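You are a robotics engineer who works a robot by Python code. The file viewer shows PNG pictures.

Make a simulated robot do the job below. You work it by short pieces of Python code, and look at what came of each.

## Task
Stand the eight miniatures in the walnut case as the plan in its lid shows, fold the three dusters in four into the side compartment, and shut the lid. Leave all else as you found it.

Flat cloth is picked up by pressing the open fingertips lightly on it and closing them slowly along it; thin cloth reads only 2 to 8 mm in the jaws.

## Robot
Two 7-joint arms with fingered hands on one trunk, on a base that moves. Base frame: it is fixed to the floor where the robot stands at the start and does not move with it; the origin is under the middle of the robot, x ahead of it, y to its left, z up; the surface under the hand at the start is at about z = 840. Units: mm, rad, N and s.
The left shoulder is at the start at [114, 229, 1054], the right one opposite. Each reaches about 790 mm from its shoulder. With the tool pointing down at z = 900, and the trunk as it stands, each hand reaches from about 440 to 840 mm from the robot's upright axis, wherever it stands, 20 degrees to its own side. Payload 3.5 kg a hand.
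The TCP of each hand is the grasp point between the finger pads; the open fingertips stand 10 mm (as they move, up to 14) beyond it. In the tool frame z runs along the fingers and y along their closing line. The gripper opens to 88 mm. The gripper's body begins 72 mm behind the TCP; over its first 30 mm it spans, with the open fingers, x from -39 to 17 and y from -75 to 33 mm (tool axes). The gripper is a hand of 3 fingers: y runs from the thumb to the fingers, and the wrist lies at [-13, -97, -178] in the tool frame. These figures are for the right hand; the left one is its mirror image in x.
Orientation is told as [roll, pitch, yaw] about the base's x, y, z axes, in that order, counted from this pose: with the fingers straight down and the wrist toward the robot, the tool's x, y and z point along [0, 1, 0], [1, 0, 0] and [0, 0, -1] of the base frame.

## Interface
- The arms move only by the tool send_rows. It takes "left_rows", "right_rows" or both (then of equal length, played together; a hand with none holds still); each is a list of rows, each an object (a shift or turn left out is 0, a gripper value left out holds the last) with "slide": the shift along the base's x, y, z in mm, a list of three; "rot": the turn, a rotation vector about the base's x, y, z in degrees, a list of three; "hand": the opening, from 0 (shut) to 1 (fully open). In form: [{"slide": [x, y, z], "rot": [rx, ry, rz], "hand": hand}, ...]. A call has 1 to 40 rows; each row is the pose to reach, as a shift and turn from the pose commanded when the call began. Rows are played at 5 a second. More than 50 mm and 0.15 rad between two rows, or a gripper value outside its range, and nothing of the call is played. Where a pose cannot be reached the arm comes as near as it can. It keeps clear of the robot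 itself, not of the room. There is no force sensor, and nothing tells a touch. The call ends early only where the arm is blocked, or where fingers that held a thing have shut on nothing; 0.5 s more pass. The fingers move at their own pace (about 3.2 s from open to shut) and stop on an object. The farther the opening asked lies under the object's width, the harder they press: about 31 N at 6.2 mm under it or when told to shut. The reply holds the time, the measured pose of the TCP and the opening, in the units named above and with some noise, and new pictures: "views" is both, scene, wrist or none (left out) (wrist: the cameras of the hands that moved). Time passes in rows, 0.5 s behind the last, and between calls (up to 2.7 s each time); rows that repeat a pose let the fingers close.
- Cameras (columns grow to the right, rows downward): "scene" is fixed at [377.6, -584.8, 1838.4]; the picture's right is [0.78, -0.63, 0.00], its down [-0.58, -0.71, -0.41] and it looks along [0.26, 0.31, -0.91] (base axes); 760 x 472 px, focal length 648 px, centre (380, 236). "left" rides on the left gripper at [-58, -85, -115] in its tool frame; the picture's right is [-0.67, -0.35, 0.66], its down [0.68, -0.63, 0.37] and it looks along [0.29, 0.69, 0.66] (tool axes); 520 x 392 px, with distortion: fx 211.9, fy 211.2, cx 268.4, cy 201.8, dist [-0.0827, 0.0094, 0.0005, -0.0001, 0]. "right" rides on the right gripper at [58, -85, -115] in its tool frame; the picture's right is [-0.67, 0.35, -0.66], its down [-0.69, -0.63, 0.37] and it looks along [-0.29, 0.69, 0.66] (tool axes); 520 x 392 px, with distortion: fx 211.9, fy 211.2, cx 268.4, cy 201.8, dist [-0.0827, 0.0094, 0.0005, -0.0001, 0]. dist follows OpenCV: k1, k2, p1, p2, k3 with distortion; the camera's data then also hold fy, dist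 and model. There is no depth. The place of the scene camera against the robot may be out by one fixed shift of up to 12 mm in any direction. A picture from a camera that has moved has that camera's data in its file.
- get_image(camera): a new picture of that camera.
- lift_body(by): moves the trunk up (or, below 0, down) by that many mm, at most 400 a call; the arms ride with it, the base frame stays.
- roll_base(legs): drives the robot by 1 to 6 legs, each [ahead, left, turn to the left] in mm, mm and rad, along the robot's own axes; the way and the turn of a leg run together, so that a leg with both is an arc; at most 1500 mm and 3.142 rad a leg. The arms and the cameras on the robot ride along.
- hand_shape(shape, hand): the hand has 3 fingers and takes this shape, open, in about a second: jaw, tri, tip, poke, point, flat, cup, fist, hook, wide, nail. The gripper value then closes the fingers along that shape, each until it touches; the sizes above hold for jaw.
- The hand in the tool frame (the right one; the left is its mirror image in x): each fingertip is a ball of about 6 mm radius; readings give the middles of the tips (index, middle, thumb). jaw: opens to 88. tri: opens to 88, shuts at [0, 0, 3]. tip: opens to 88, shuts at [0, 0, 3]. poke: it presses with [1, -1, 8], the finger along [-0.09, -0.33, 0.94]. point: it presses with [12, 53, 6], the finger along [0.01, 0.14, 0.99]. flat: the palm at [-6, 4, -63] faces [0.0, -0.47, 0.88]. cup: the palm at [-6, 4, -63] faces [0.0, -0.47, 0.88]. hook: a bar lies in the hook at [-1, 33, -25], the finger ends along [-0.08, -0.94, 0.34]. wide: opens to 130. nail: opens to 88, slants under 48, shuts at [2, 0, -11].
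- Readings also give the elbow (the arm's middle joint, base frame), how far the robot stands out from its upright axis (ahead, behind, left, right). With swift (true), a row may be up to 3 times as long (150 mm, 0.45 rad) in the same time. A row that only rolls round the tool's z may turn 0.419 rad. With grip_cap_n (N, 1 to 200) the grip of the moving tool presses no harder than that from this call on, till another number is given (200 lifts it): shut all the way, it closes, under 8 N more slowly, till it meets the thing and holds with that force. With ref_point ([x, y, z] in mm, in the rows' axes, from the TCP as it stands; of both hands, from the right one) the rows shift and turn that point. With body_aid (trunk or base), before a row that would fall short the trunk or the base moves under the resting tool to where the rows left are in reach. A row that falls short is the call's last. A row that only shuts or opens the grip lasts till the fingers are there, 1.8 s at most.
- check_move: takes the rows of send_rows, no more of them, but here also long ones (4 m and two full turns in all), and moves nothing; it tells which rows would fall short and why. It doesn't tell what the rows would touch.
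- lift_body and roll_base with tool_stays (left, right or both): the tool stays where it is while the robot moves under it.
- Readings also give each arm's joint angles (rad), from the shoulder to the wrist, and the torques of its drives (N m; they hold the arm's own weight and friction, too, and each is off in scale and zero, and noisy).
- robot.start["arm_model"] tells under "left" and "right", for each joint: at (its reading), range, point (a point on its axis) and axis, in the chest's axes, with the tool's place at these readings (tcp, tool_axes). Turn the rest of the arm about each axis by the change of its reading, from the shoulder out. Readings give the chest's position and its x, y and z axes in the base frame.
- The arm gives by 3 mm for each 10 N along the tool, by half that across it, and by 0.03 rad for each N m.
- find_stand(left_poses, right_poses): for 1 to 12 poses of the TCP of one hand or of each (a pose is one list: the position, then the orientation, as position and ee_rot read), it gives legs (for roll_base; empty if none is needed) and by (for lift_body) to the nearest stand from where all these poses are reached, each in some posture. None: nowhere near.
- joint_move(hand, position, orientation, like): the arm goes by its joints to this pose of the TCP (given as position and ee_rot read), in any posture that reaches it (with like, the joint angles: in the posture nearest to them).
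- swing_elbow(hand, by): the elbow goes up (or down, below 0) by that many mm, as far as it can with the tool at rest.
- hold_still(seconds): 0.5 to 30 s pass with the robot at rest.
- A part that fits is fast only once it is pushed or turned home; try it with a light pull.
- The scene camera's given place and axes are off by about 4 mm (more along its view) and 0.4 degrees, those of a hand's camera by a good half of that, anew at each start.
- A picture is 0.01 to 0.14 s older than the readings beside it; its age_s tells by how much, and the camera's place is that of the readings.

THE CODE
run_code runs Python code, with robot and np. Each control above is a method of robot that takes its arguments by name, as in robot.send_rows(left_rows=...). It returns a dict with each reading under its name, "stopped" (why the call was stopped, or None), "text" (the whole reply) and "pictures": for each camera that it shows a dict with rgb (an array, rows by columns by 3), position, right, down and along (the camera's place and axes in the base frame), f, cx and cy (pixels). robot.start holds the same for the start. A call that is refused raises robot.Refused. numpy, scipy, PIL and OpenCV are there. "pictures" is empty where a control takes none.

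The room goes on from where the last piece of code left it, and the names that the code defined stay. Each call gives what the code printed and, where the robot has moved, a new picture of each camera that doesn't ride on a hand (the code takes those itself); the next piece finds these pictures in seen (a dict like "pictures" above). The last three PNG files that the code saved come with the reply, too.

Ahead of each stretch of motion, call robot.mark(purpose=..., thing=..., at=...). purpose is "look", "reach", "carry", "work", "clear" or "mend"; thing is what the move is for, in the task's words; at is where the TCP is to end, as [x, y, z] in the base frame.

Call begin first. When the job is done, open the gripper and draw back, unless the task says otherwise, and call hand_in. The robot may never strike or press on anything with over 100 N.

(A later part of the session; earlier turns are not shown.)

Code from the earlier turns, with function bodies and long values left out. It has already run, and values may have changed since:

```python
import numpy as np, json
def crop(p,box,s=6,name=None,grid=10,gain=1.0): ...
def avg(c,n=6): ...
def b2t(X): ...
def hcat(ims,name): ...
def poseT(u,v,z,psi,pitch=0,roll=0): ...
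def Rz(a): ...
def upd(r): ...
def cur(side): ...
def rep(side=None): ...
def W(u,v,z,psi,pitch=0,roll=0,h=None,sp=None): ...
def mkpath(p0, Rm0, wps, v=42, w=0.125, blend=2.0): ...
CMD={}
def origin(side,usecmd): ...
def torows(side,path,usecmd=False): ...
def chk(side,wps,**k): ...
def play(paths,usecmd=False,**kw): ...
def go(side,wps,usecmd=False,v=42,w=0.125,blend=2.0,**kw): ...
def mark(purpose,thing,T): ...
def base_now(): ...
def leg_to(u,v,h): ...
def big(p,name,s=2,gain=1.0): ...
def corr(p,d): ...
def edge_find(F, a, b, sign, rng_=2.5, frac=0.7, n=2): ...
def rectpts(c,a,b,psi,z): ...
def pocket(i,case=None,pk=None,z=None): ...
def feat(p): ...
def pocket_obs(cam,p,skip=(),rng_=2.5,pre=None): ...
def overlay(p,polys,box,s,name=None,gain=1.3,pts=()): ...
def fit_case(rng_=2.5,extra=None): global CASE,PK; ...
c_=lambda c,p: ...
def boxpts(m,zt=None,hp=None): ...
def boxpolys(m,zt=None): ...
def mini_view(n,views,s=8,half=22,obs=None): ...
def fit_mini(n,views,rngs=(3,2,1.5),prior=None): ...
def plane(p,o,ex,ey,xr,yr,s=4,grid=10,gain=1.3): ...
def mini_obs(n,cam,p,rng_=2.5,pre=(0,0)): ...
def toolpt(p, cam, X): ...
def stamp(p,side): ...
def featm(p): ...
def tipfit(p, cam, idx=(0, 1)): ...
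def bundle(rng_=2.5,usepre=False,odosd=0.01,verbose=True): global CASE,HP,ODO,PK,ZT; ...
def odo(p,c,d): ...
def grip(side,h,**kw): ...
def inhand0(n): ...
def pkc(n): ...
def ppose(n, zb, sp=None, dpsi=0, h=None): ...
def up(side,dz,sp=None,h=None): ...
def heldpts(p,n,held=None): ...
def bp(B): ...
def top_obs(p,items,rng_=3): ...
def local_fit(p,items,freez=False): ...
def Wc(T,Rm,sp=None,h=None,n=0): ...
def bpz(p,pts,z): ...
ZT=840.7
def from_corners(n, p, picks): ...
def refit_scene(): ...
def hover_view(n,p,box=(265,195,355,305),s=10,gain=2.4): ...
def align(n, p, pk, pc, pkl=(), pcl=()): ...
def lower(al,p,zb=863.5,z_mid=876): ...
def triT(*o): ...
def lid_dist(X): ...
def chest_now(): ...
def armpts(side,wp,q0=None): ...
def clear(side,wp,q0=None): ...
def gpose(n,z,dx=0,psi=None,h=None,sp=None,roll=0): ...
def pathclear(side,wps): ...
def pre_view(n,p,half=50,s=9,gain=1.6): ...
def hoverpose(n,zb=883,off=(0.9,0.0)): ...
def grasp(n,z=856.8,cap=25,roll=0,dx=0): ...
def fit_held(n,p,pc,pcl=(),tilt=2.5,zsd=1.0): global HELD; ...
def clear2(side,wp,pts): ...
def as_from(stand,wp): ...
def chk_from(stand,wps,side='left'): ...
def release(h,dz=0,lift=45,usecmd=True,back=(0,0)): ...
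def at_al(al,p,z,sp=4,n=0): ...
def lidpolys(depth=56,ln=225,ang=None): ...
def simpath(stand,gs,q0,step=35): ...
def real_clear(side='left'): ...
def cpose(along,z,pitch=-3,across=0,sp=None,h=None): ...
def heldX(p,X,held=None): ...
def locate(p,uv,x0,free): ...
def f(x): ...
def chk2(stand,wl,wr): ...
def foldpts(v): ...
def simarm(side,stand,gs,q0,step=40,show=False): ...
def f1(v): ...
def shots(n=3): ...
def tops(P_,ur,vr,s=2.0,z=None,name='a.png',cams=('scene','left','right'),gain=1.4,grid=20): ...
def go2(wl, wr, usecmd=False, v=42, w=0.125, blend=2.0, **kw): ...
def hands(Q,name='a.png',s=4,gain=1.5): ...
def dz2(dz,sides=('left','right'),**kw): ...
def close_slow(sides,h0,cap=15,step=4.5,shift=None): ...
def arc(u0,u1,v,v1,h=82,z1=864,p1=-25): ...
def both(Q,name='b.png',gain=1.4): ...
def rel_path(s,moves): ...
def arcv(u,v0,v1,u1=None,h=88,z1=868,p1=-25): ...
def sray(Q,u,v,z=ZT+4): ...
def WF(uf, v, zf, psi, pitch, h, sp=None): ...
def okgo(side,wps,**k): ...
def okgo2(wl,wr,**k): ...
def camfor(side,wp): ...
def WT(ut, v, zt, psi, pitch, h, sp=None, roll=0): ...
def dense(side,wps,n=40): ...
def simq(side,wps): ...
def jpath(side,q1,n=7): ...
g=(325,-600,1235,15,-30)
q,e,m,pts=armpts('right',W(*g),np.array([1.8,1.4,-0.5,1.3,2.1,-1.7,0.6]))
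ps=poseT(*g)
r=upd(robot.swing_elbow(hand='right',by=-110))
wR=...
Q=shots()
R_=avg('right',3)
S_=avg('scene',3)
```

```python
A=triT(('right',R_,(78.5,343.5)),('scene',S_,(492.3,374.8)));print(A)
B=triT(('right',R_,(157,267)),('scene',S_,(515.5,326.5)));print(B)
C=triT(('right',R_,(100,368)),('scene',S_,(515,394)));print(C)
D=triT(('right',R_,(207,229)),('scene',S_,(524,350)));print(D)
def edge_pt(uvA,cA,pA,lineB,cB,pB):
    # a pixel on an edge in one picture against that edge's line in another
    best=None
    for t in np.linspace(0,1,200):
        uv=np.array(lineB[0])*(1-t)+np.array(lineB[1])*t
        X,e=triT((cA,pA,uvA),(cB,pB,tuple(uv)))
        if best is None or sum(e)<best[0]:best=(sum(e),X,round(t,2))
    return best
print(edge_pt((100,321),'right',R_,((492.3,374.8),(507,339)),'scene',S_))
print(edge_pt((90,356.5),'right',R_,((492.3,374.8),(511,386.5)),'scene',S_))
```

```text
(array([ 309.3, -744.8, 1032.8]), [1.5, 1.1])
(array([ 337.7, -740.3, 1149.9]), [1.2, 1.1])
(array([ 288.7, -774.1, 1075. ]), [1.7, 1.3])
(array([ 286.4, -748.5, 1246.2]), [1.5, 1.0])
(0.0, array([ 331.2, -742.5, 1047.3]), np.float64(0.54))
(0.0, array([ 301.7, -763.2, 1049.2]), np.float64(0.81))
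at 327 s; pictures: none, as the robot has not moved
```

```python
st=(-270,35,0)
opts={'a':[W(315,-330,1200,25,-30),W(310,-240,1110,30,-30),W(312,-235,1060,30,-30),W(370,-250,1000,30,-30),W(430,-280,930,30,-30),W(465,-300,880,30,-30)],
'b':[W(315,-330,1200,25,-30),W(310,-270,1110,30,-25),W(312,-265,1060,30,-20),W(370,-270,1000,30,-20),W(430,-280,930,30,-20),W(475,-290,880,30,-20)],
'c':[W(315,-330,1200,35,-30),W(310,-240,1110,45,-25),W(312,-235,1060,45,-20),W(370,-250,1000,45,-20),W(430,-280,930,40,-20),W(465,-300,880,40,-20)]}
for k,w in opts.items():
    w2=[as_from(st,x) for x in w]
    print(k,chk2(None,None,dense('right',w2))[:200])
simq('right',[as_from(st,x) for x in opts['b']])
```

```text
a right hand would fall short: row 15, 16 (row 15: joint 1, 2 at its end (1 is at the shoulder); short by 8.0 mm and 0.0 rad; another posture of the arm reaches the last po
b right hand would fall short: row 15, 16 (row 15: joint 1, 2 at its end (1 is at the shoulder); short by 29.0 mm and 0.0 rad; another posture of the arm reaches the last p
c right hand would fall short: row 14, 15, 16 (row 14: joint 1, 2 at its end (1 is at the shoulder); short by 16.0 mm and 0.0 rad; another posture of the arm reaches the la
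   [ 335. -669. 1209.] [-0.08  2.13  0.81  1.32 -1.08  1.03  2.58] 0.3 [ -73. -763. 1181.]
   [ 335. -582. 1089.] [ 0.15  2.34  0.19  1.7  -0.48  0.56  2.44] 0.2 [ -77. -729. 1225.]
   [ 423. -587.  966.] [-0.78  2.41  0.88  1.38 -0.47  0.46  2.28] 0.3 [  20. -721. 1160.]
   [ 498. -601.  880.] [-1.14  2.56  1.01  0.86 -0.02  0.59  1.76] 135.1 [  64. -702. 1107.]
at 327 s; pictures: scene
```

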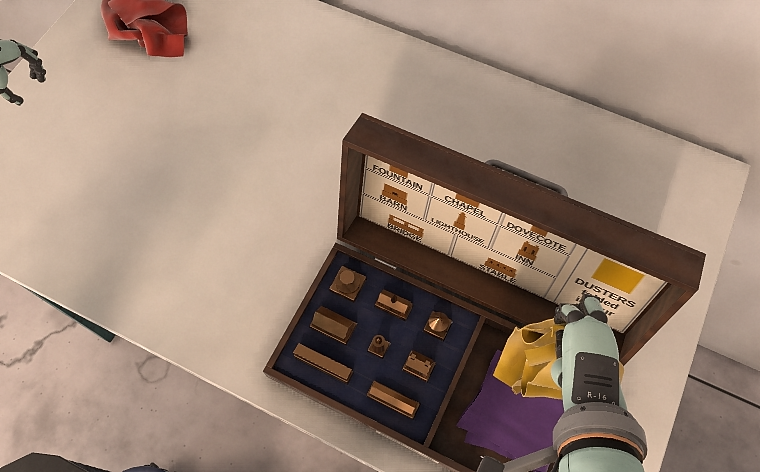

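```python
def tp(st,w): return chk2(None,None,dense('right',[as_from(st,x) for x in w]))[:120]
for st in ((-270,35,0),(-248,35,0),(-248,0,0)):
  for u0 in (230,260):
    for ps_,pt in ((30,-20),(30,-5),(10,-10),(50,-10)):
        w=[W(290,-380,1180,25,-25),W(u0,-270,1100,ps_,pt),W(u0,-250,1058,ps_,pt),W(u0+60,-250,1000,ps_,pt),W(u0+120,-260,930,ps_,pt),W(u0+160,-270,880,ps_,pt)]
        print(st,u0,ps_,pt,tp(st,w)[:60],'|',tp(st,w+[W(u0+160,-270,950,ps_,pt),W(350,-30,950,0,0)])[:60])
```

```text
(-270, 35, 0) 230 30 -20 ok | right hand would fall short: row 18, 19, 20, 21, 22, 23 (row
(-270, 35, 0) 230 30 -5 ok | right hand would fall short: row 18, 19, 20, 21, 22, 23 (row
(-270, 35, 0) 230 10 -10 right hand would fall short: row 7, 8, 9, 10, 11, 12, 13, 14 | right hand would fall short: row 8, 9, 10, 11, 12, 13, 14, 1
(-270, 35, 0) 230 50 -10 ok | right hand would fall short: row 20, 21, 22, 23, 24, 25 (row
(-270, 35, 0) 260 30 -20 ok | right hand would fall short: row 18, 19, 20, 21, 22, 23 (row
(-270, 35, 0) 260 30 -5 right hand would fall short: row 15 (row 15: joint 1, 2 at i | right hand would fall short: row 15, 18, 19, 20, 21, 22, 23 
(-270, 35, 0) 260 10 -10 right hand would fall short: row 7, 8, 9, 10, 11, 12, 13, 14 | right hand would fall short: row 7, 8, 9, 10, 11, 12, 13, 14
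(-270, 35, 0) 260 50 -10 right hand would fall short: row 15, 16 (row 15: joint 1, 2  | right hand would fall short: row 15, 16, 17, 20, 21, 22, 23,
(-248, 35, 0) 230 30 -20 ok | right hand would fall short: row 19, 20, 21, 22, 23 (row 19:
(-248, 35, 0) 230 30 -5 ok | right hand would fall short: row 18, 19, 20, 21, 22, 23 (row
(-248, 35, 0) 230 10 -10 ok | right hand would fall short: row 18, 19, 20, 21, 22, 23 (row
(-248, 35, 0) 230 50 -10 ok | right hand would fall short: row 20, 21, 22, 23, 24, 25 (row
(-248, 35, 0) 260 30 -20 ok | right hand would fall short: row 18, 19, 20, 21, 22, 23 (row
(-248, 35, 0) 260 30 -5 ok | right hand would fall short: row 18, 19, 20, 21, 22, 23 (row
(-248, 35, 0) 260 10 -10 right hand would fall short: row 7, 8, 9, 10, 11, 12, 13, 14 | right hand would fall short: row 7, 8, 9, 10, 11, 12, 13, 14
(-248, 35, 0) 260 50 -10 right hand would fall short: row 16 (row 16: joint 1, 2 at i | right hand would fall short: row 20, 21, 22, 23, 24, 25 (row
(-248, 0, 0) 230 30 -20 ok | right hand would fall short: row 20, 21, 22, 23, 24 (row 20:
(-248, 0, 0) 230 30 -5 ok | right hand would fall short: row 18, 19, 20, 21, 22, 23, 24 
(-248, 0, 0) 230 10 -10 right hand would fall short: row 8, 9, 10, 11, 12, 13, 14, 1 | right hand would fall short: row 8, 9, 10, 11, 12, 13, 14, 1
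(-248, 0, 0) 230 50 -10 ok | right hand would fall short: row 21, 22, 23, 24, 25, 26 (row
(-248, 0, 0) 260 30 -20 ok | right hand would fall short: row 18, 19, 20, 21, 22, 23, 24 
(-248, 0, 0) 260 30 -5 ok | right hand would fall short: row 18, 19, 20, 21, 22, 23, 24 
(-248, 0, 0) 260 10 -10 right hand would fall short: row 8, 9, 10, 11, 12, 13, 14, 1 | right hand would fall short: row 8, 9, 10, 11, 12, 13, 14, 1
(-248, 0, 0) 260 50 -10 right hand would fall short: row 17 (row 17: joint 1, 2 at i | right hand would fall short: row 21, 22, 23, 24, 25, 26 (row
at 327 s; pictures: scene
```

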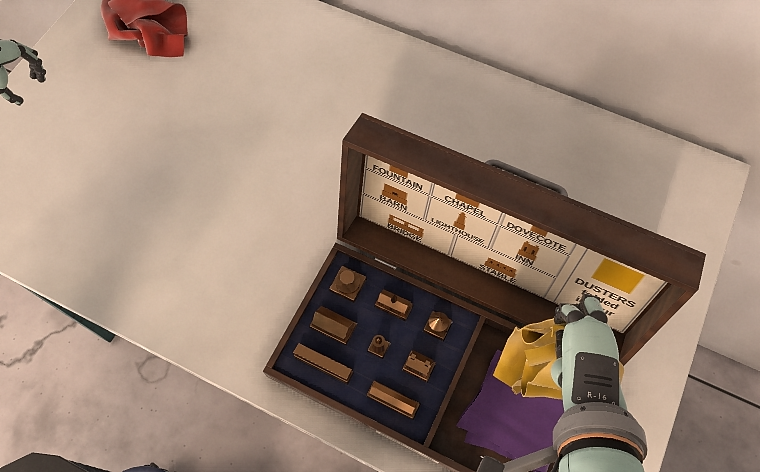

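```python
mark('mend','yellow duster',(420,-270,885))
r=upd(robot.roll_base(legs=[leg_to(-248,35,0)]));CMD.clear();print(base_now());rep()
u0=265
w=[W(290,-370,1180,25,-25),W(u0,-265,1100,30,-20),W(u0,-245,1058,30,-20,sp=22),W(u0+60,-248,1003,30,-20,sp=24),W(u0+120,-258,935,30,-20,sp=24),W(u0+158,-268,885,30,-20,sp=20)]
c=chk2(None,None,dense('right',w));print(c)
if c=='ok':
    wl=[W(400,330,1000,-10,0,h=34),W(370,240,1000,-20,0),W(350,190,1000,-25,0),W(320,130,1000,-30,0),W(300,80,1000,-35,0),W(290,50,1000,-35,0)]
    print(chk2(None,wl,None));go2(wl,w)
Q=shots()
both(Q,'a.png',1.2);tops(Q,(180,520),(-440,-100),1.8,z=ZT+10,name='b.png',gain=1.1)
```

```text
(np.float64(-245.35732909452332), np.float64(38.168587340924304), np.float64(-0.6492937069400142))
left T [425.7 384.7 999.4] roll,pitch,psi [0.  0.  0.1] w 34.0 q [ 1.51  1.25 -0.63  1.39  1.76 -1.75  0.97] elbT [  84.  489. 1053.]
right T [ 316.6 -463.5 1250.1] roll,pitch,psi [  0.2 -29.9  14. ] w 4.9 q [-1.    2.16  2.18  0.93 -1.76  1.52  2.39] elbT [ -44. -452. 1154.]
t 329.1 stopped None
ok
ok
left T [ 290.    50.5 1000. ] roll,pitch,psi [  0.1  -0.2 -34.8] w 33.2 q [ 1.78  0.85 -0.85  1.88  1.86 -1.82  1.36] elbT [ 159.  376. 1068.]
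right T [ 423.1 -267.8  884.7] roll,pitch,psi [  0.1 -20.   30. ] w 4.9 q [-0.98  2.44  0.94  1.42 -0.18  0.27  2.03] elbT [  34. -408. 1132.]
t 336.5 stopped None
at 338 s; pictures: scene, a.png, b.png
```

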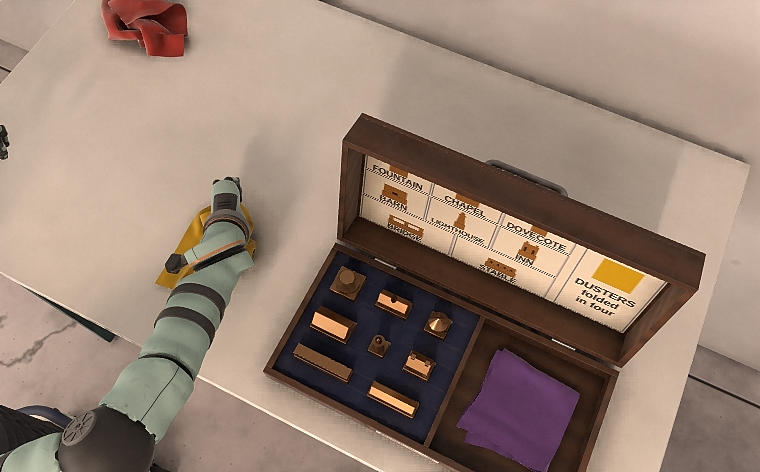

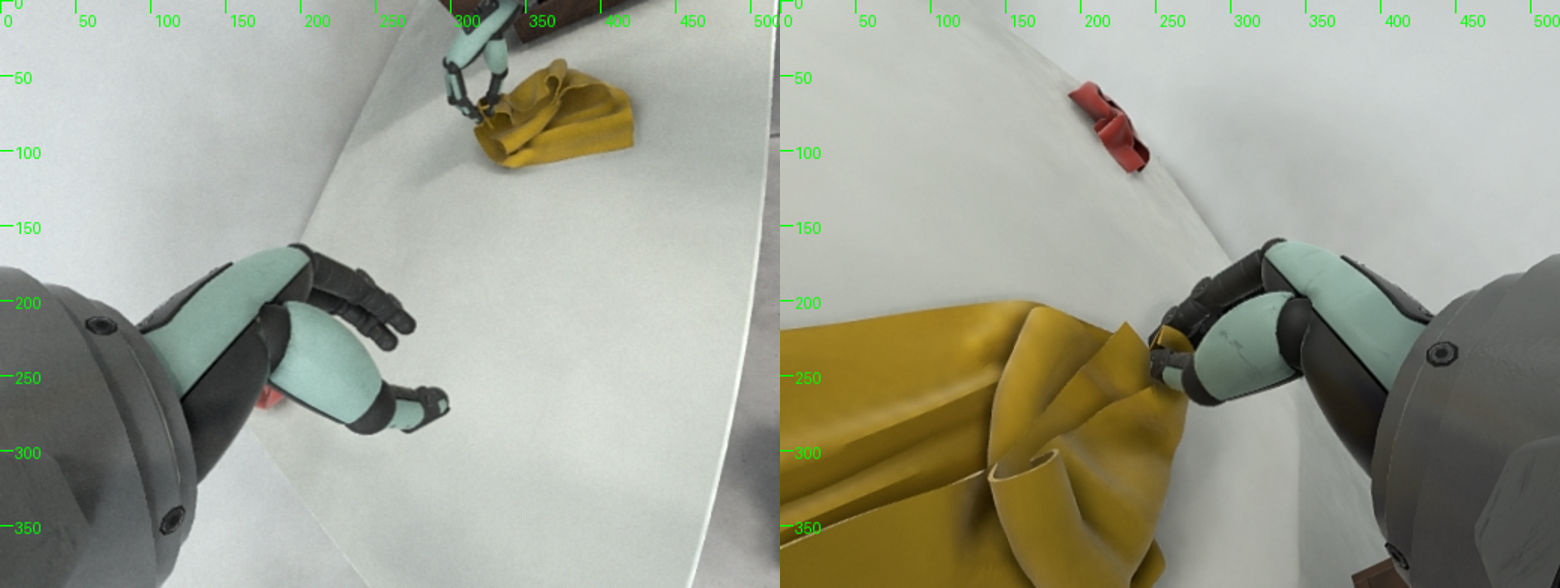

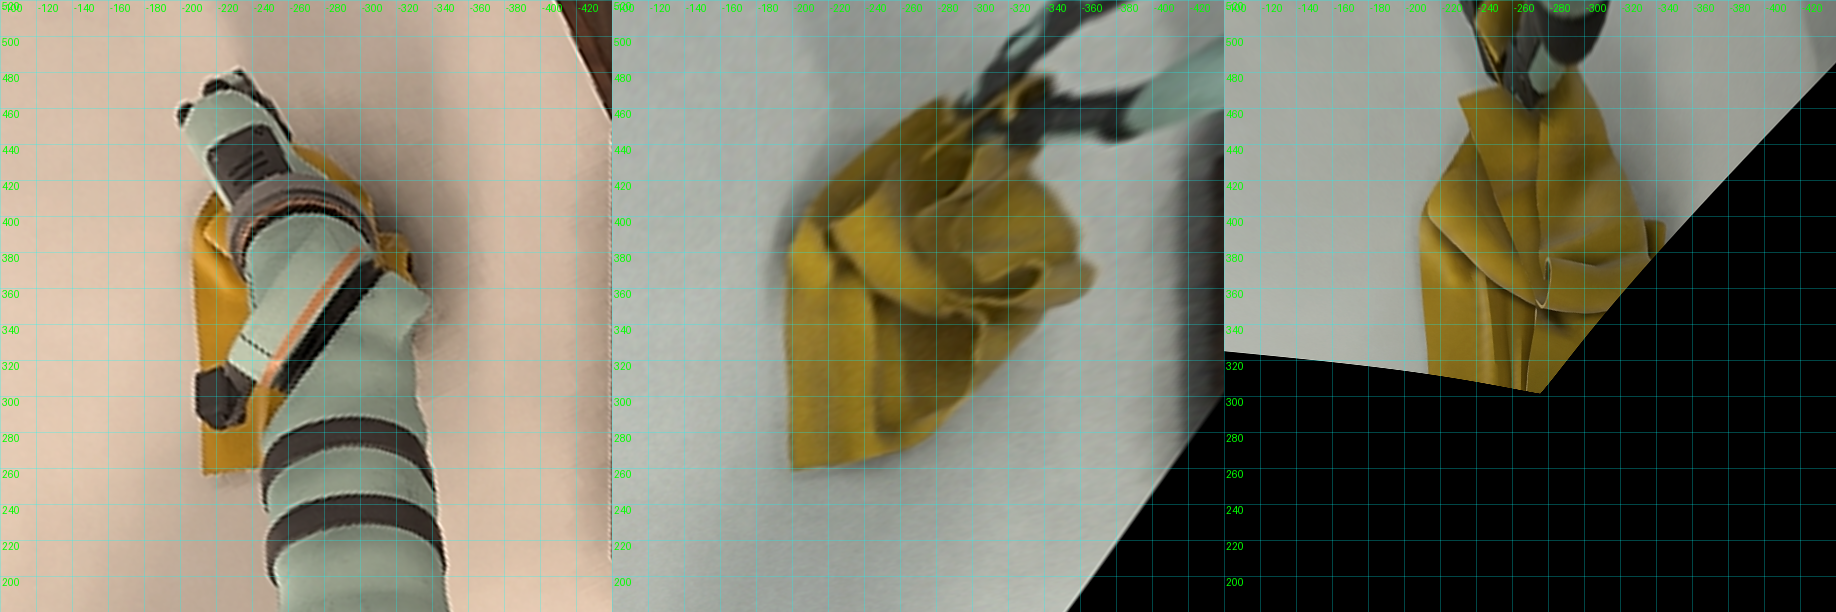

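```python
path=rel_path('right',[((4,0,0),5,36),((6,0,25),2,40)])
path+=mkpath(*path[-1][:2],[W(400,-290,1000,30,-20,h=40),W(360,-300,1080,25,-20)])
print(chk2(None,None,[dict(p=p,R=R) for p,R,h in path]))
play({'right':path},True);rep('right')
for g in ((360,-300,1080,10,-20),(340,-330,1100,20,-20),(350,-280,1080,20,0)):
    q,e,m,pts=armpts('right',W(*g),np.array([1.8,1.4,-1.0,1.6,1.9,-1.5,0.9]));print(g,q.round(2),round(e,1),round(m,2),pts[3].round())
    jpath('right',q,7)
Q=shots()
tops(Q,(180,520),(-440,-100),1.8,z=ZT+4,name='b.png',gain=1.1)
```

```text
ok
right T [ 360.2 -300.7 1080.1] roll,pitch,psi [ -0.1 -19.8  25.2] w 39.3 q [-0.01  2.35  0.32  1.57 -0.63  0.64  2.53] elbT [ -62. -414. 1219.]
t 344.7 stopped None
(360, -300, 1080, 10, -20) [ 1.64  1.68 -0.87  1.81  1.79 -1.16  0.82] 0.0 0.7 [ -22. -471. 1115.]
      [ 357. -299. 1084.] toolz [ 0.31  0.14 -0.94] elb [ -60. -413. 1219.]
      [ 368. -330. 1164.] toolz [ 0.64  0.24 -0.73] elb [ -91. -438. 1203.]
      [ 371. -381. 1215.] toolz [ 0.83  0.19 -0.52] elb [-107. -459. 1177.]
      [ 376. -426. 1217.] toolz [ 0.88  0.08 -0.46] elb [-105. -475. 1149.]
      [ 385. -431. 1177.] toolz [ 0.81  0.03 -0.59] elb [ -86. -483. 1125.]
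      [ 386. -382. 1122.] toolz [ 0.61  0.06 -0.79] elb [ -57. -482. 1112.]
      [ 360. -300. 1080.] toolz [ 0.34  0.06 -0.94] elb [ -22. -471. 1115.]
(340, -330, 1100, 20, -20) [ 1.55  1.77 -0.78  1.7   2.12 -1.13  0.4 ] 0.0 0.74 [ -48. -478. 1119.]
      [ 357. -299. 1084.] toolz [ 0.31  0.14 -0.94] elb [ -60. -413. 1219.]
      [ 370. -328. 1173.] toolz [ 0.65  0.23 -0.72] elb [ -90. -435. 1206.]
      [ 371. -387. 1232.] toolz [ 0.85  0.15 -0.5 ] elb [-107. -455. 1185.]
      [ 370. -445. 1236.] toolz [ 0.89  0.   -0.46] elb [-110. -470. 1159.]
      [ 373. -460. 1192.] toolz [ 0.78 -0.04 -0.62] elb [ -98. -480. 1137.]
      [ 369. -415. 1136.] toolz [ 0.58  0.04 -0.82] elb [ -76. -483. 1122.]
      [ 340. -330. 1100.] toolz [ 0.32  0.12 -0.94] elb [ -48. -478. 1119.]
(350, -280, 1080, 20, 0) [ 1.82  1.46 -0.92  1.52  2.19 -1.7   0.72] 0.0 0.67 [  38. -438. 1121.]
      [ 357. -299. 1084.] toolz [ 0.31  0.14 -0.94] elb [ -60. -413. 1219.]
      [ 376. -360. 1195.] toolz [ 0.73  0.23 -0.65] elb [ -94. -445. 1195.]
      [ 377. -452. 1247.] toolz [ 0.91  0.08 -0.4 ] elb [-103. -470. 1159.]
      [ 384. -514. 1216.] toolz [ 0.88 -0.07 -0.46] elb [ -88. -484. 1123.]
      [ 401. -490. 1142.] toolz [ 0.69 -0.01 -0.73] elb [ -51. -484. 1100.]
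      [ 396. -391. 1089.] toolz [ 0.34  0.11 -0.94] elb [  -5. -468. 1098.]
      [ 350. -280. 1080.] toolz [ 0. -0. -1.] elb [  38. -438. 1121.]
at 345 s; pictures: scene, b.png
```

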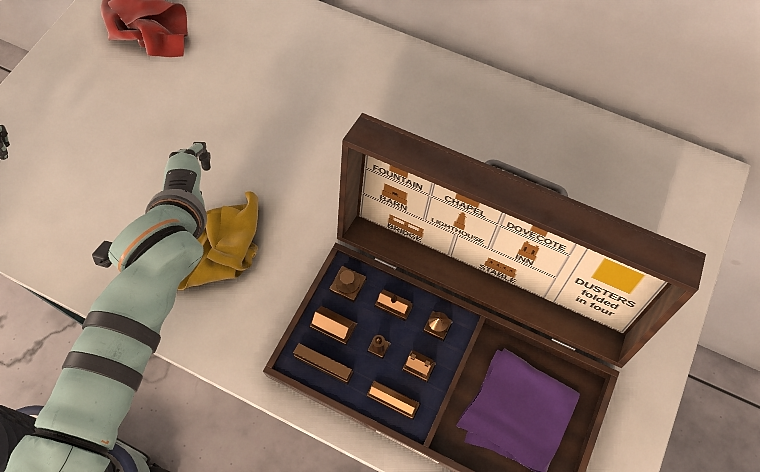

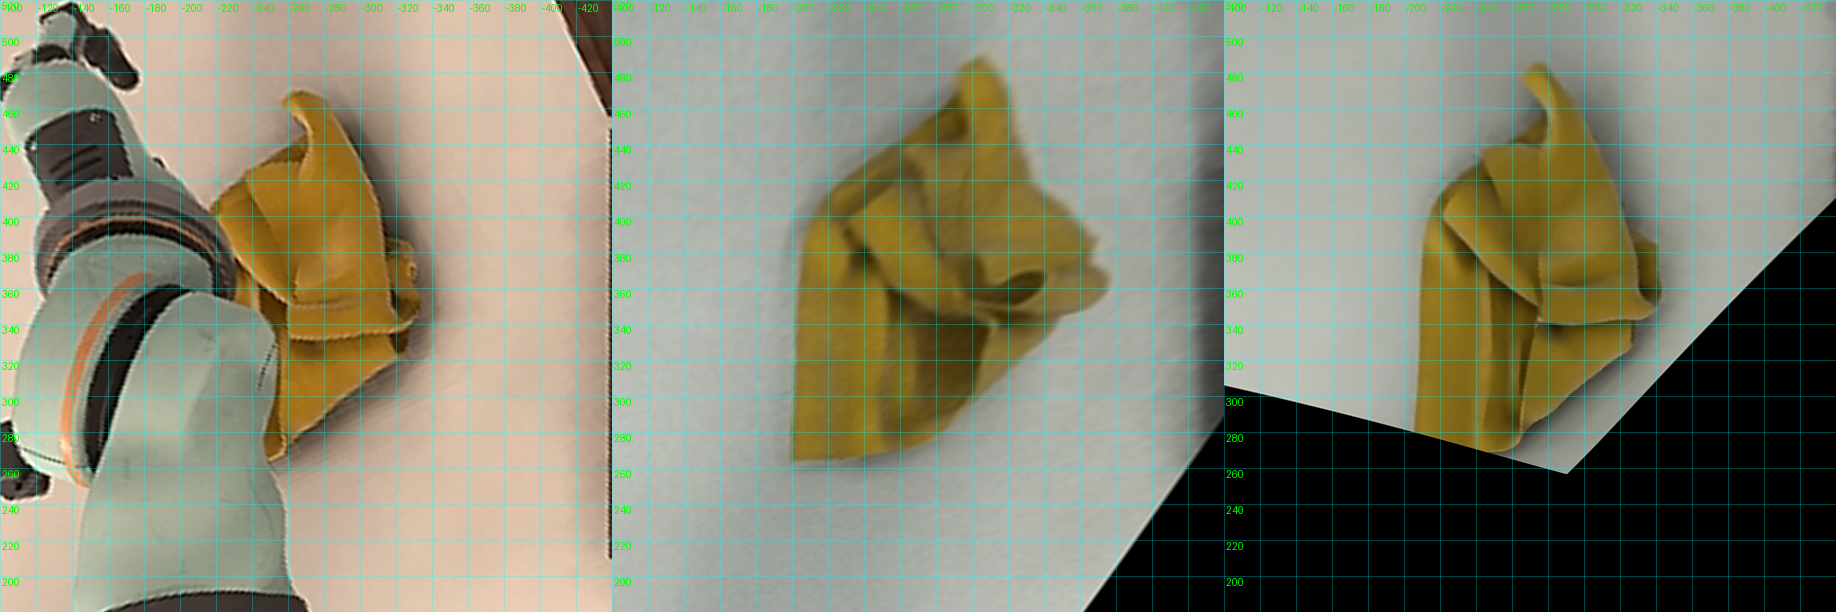

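```python
g=(350,-380,1100,10,-20)
q,e,m,pts=armpts('right',W(*g),np.array([1.7,1.5,-0.9,1.7,1.9,-1.3,0.8]));print(q.round(2),e);jpath('right',q,6)
ps=poseT(*g)
try:
    r=upd(robot.joint_move(hand='right',position=[float(x) for x in ps[:3]],orientation=[float(x) for x in ps[3:]],like=[float(x) for x in q]));CMD.clear();rep('right')
except robot.Refused as ex: print('refused',ex)
Q=shots()
tops(Q,(220,420),(-320,-160),3.5,z=ZT+3,name='b.png',gain=1.1)
for ps_ in (0,-15,-30):print(ps_,chk2(None,dense('left',[W(290,-150,930,ps_,0),W(290,-222,880,ps_,-1),W(290,-222,848,ps_,-1)]),None)[:150])
```

```text
[ 1.55  1.79 -0.8   1.63  2.02 -1.13  0.49] 0.022420160430834633
      [ 357. -299. 1084.] toolz [ 0.31  0.14 -0.94] elb [ -60. -413. 1219.]
      [ 372. -345. 1190.] toolz [ 0.71  0.21 -0.67] elb [ -95. -438. 1204.]
      [ 371. -426. 1245.] toolz [ 0.89  0.06 -0.45] elb [-111. -460. 1177.]
      [ 369. -486. 1220.] toolz [ 0.85 -0.1  -0.53] elb [-107. -476. 1148.]
      [ 370. -468. 1152.] toolz [ 0.64 -0.05 -0.77] elb [ -86. -483. 1127.]
      [ 350. -380. 1100.] toolz [ 0.34  0.06 -0.94] elb [ -54. -479. 1120.]
right T [ 349.3 -379.6 1099.9] roll,pitch,psi [  0.1 -20.   10.1] w 39.4 q [ 1.5   1.8  -0.74  1.65  2.02 -1.15  0.5 ] elbT [ -58. -481. 1120.]
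t 347.5 stopped None
0 left hand would fall short: row 8, 9, 10 (row 8: the arm would meet the robot's body; short by 40.0 mm and 0.0 rad; no clear posture reaches the last 
-15 left hand would fall short: row 9, 10 (row 9: the arm would meet the robot's body; short by 27.0 mm and 0.0 rad; no clear posture reaches the last pos
-30 ok
at 347 s; pictures: scene, b.png
```

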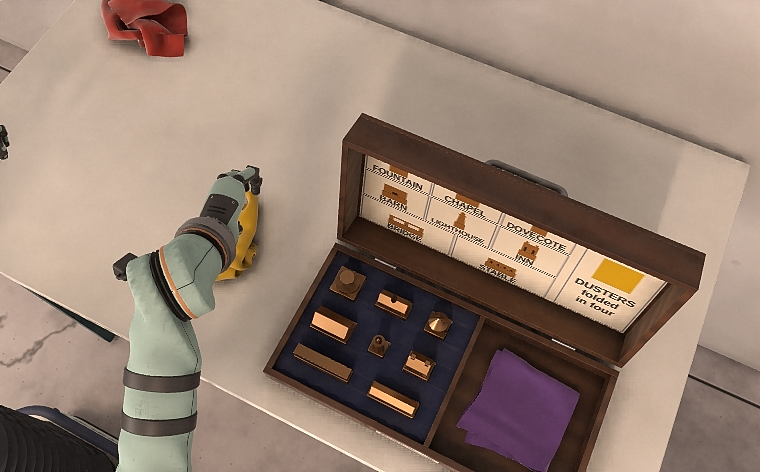

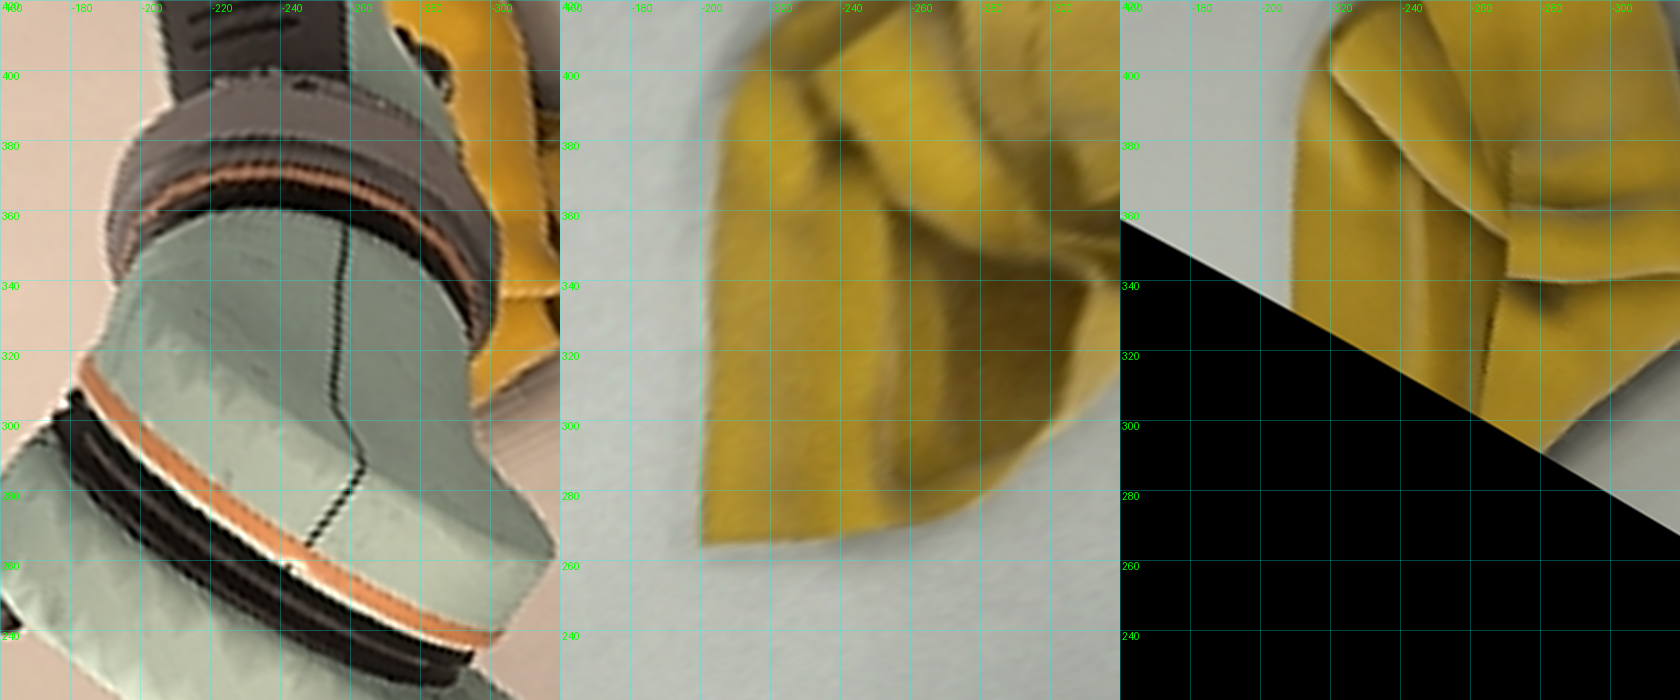

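```python
okgo('left',[W(292,-150,930,-32,0,h=32),W(294,-226,878,-32,-1,h=32)])
Q=shots()
tops(Q,(220,420),(-320,-160),3.5,z=ZT+2,name='b.png',gain=1.1)
crop(Q['left'],(200,140,420,360),4,'a.png',10,1.3)
```

```text
left T [ 293.8 -225.6  877.8] roll,pitch,psi [ -0.   -0.5 -32.2] w 31.6 q [ 1.92 -0.04 -1.09  1.    1.35 -1.51  1.33] elbT [ 139.  116. 1025.]
t 349.9 stopped None
at 350 s; pictures: scene, b.png, a.png
```

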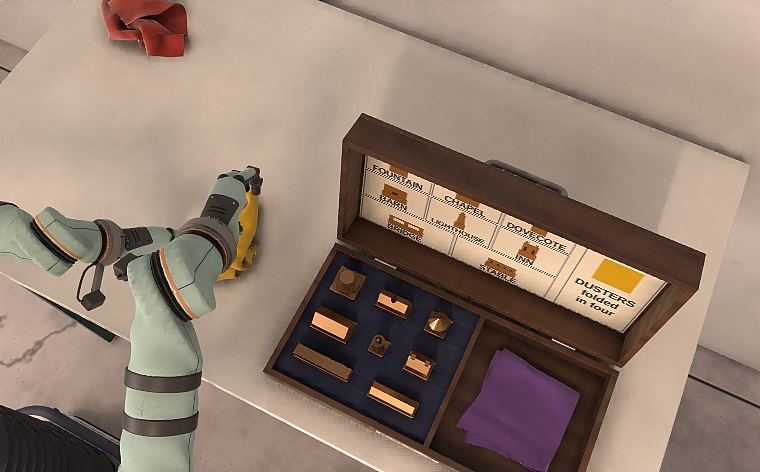

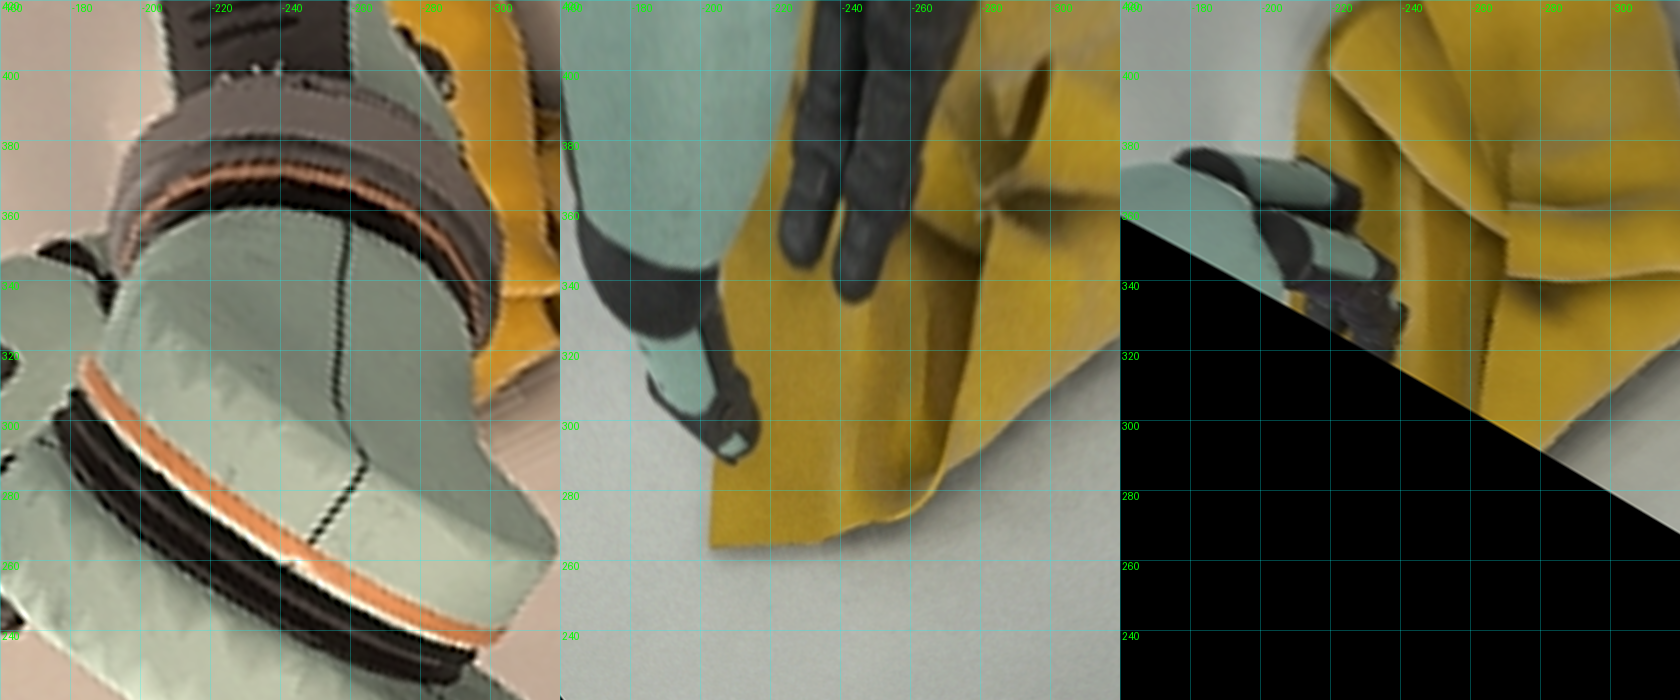

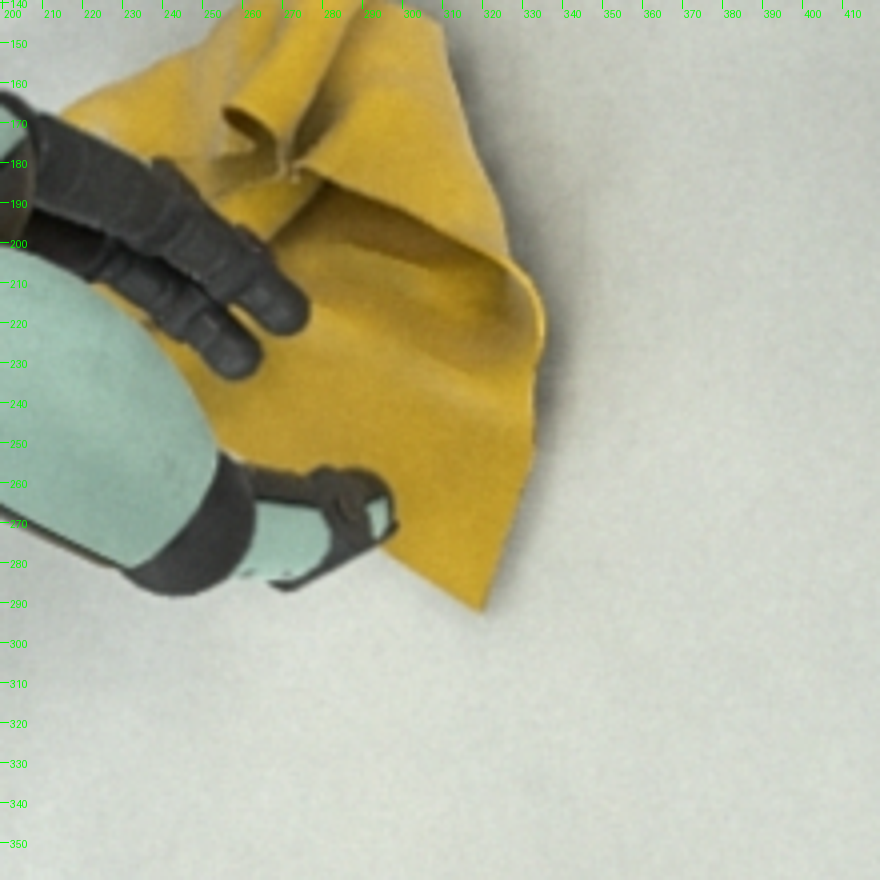

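```python
okgo('left',[W(291.5,-223.5,862,-32,-1,h=32,sp=14),W(291.5,-223.5,848,-32,-1,h=32,sp=7)],usecmd=True,blend=1)
close_slow(['left'],32)
Q=shots()
crop(Q['left'],(200,140,420,360),4,'a.png',10,1.3)
```

```text
left T [ 291.2 -223.6  850.2] roll,pitch,psi [ -0.   -0.6 -32.2] w 32.6 q [ 1.91 -0.02 -1.21  1.02  1.35 -1.41  1.36] elbT [ 141.  121. 1023.]
t 351.3 stopped None
left T [ 291.1 -223.7  848.8] roll,pitch,psi [ -0.   -0.6 -32.2] w 10.9 q [ 1.91 -0.02 -1.21  1.02  1.35 -1.41  1.37] elbT [ 142.  122. 1022.]
right T [ 349.6 -380.2 1100.7] roll,pitch,psi [  0.1 -20.   10. ] w 39.4 q [ 1.51  1.79 -0.74  1.64  2.02 -1.15  0.51] elbT [ -56. -480. 1120.]
t 353.5 stopped None
left [[-5.5, 9.4, 1.9], [9.7, 9.4, 1.5], [-0.1, -2.3, 0.4]]
at 354 s; pictures: scene, a.png
```

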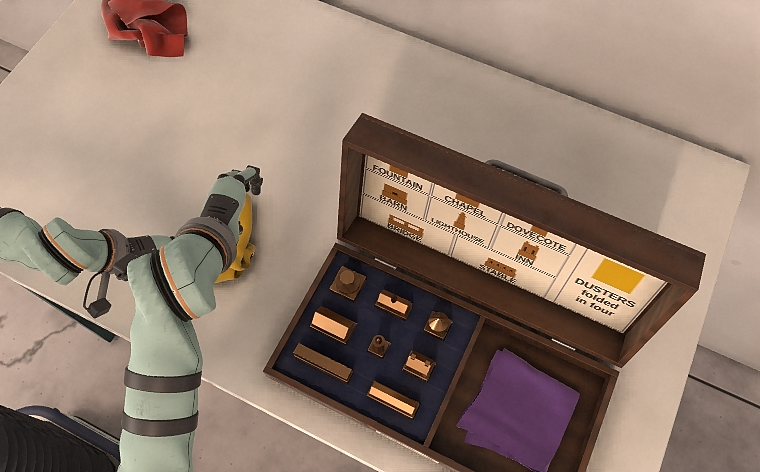

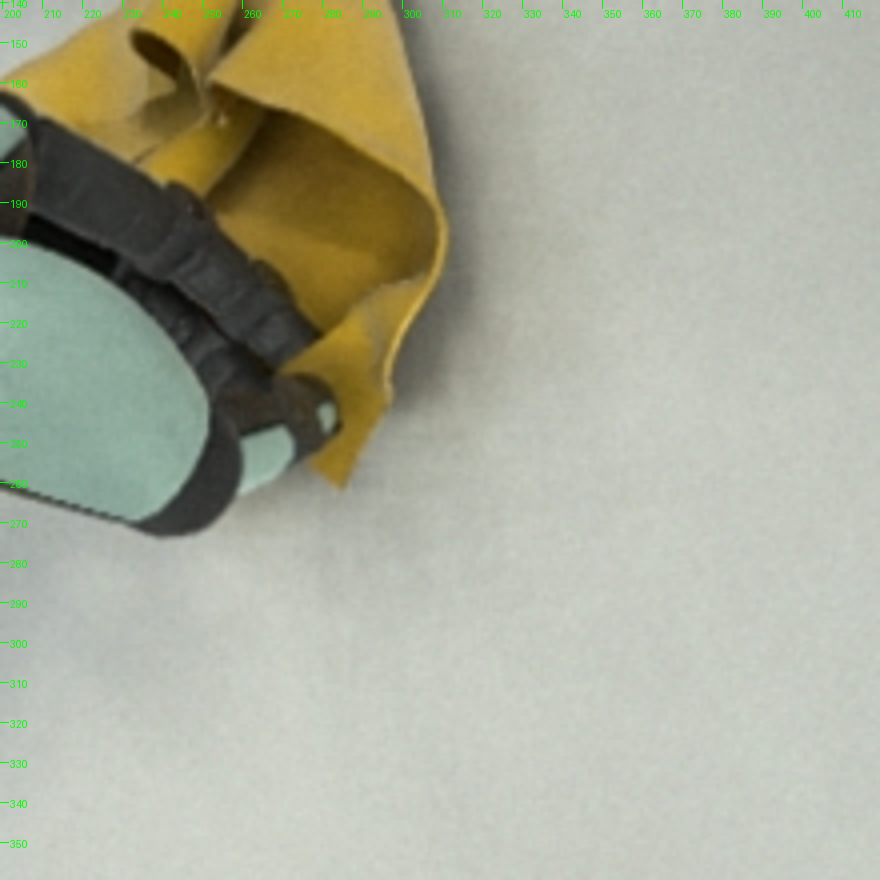

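```python
w=[W(292,-223,875,-32,-1,sp=14),W(310,-170,1000,-32,-8,sp=34),W(335,-70,1150,-32,-18),W(345,-10,1250,-32,-25)]
c=chk2(None,dense('left',w),None);print(c);simq('left',w)
if c=='ok': go('left',w,usecmd=True)
Q=shots()
both(Q,'a.png',1.2)
```

```text
ok
   [ 296. -211.  902.] [ 2.02  0.07 -1.24  1.09  1.47 -1.42  1.39] 0.0 [ 150.  135. 1061.]
   [ 314. -155. 1021.] [ 2.09  0.31 -1.09  1.31  1.54 -1.56  1.4 ] 0.0 [ 164.  195. 1110.]
   [ 335.  -70. 1151.] [ 2.15  0.56 -0.9   1.4   1.63 -1.65  1.28] 0.0 [ 160.  264. 1151.]
   [ 345.  -10. 1250.] [ 2.21  0.65 -0.73  1.31  1.68 -1.71  1.12] 0.0 [ 148.  290. 1177.]
left T [ 345.5  -10.2 1250. ] roll,pitch,psi [  0.1 -24.9 -32.1] w 7.0 q [ 2.23  0.68 -0.78  1.32  1.7  -1.68  1.13] elbT [ 143.  296. 1186.]
t 357.2 stopped None
at 358 s; pictures: scene, a.png
```

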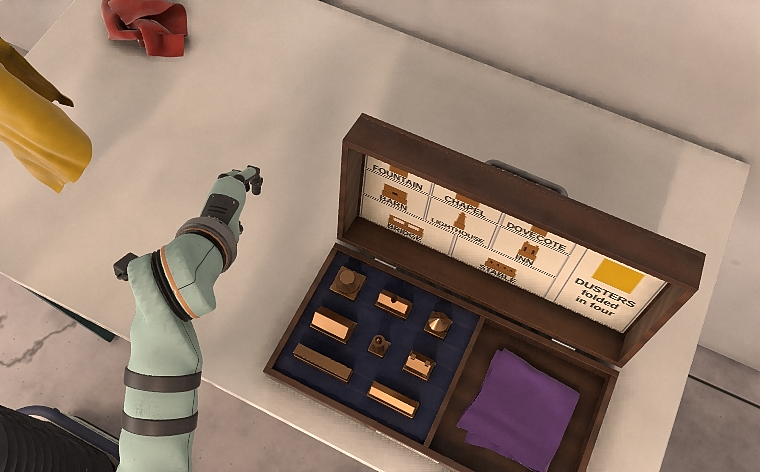

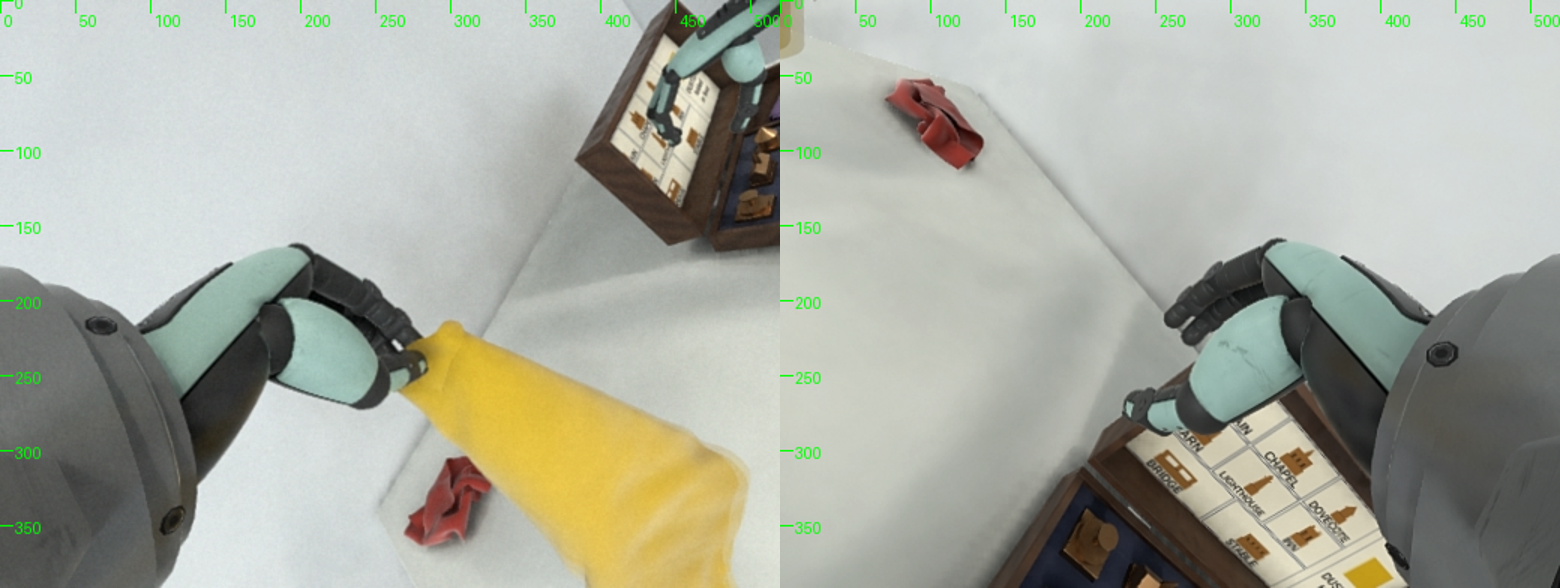

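```python
w=[W(335,-330,1060,35,-32,h=50),W(320,-240,1010,62,-48,h=50)]
c=chk2(None,None,dense('right',w));print(c);simq('right',w)
if c=='ok': go('right',w)
import time
Q=shots();R_=avg('right',3);S_=avg('scene',3)
big(R_,'a.png',3,1.2);crop(S_,(0,20,140,220),6,'b.png',10,1.3)
```

```text
ok
   [ 339. -345. 1072.] [ 1.03  1.87 -0.47  1.7   2.4  -0.77 -0.13] 0.3 [ -80. -486. 1116.]
   [ 326. -277. 1030.] [ 0.81  0.94  0.39  1.72  2.18 -1.53 -0.04] 0.0 [  19. -428.  891.]
   [ 320. -240. 1010.] [ 0.88  0.67  0.5   1.69  2.26 -1.78 -0.08] 0.1 [  50. -367.  847.]
right T [ 319.6 -239.4 1010. ] roll,pitch,psi [ -0.2 -47.8  61.9] w 48.1 q [ 0.69  1.33 -0.03  1.7   2.74 -1.   -0.72] elbT [ -30. -480.  964.]
t 363.9 stopped None
at 366 s; pictures: scene, a.png, b.png
```

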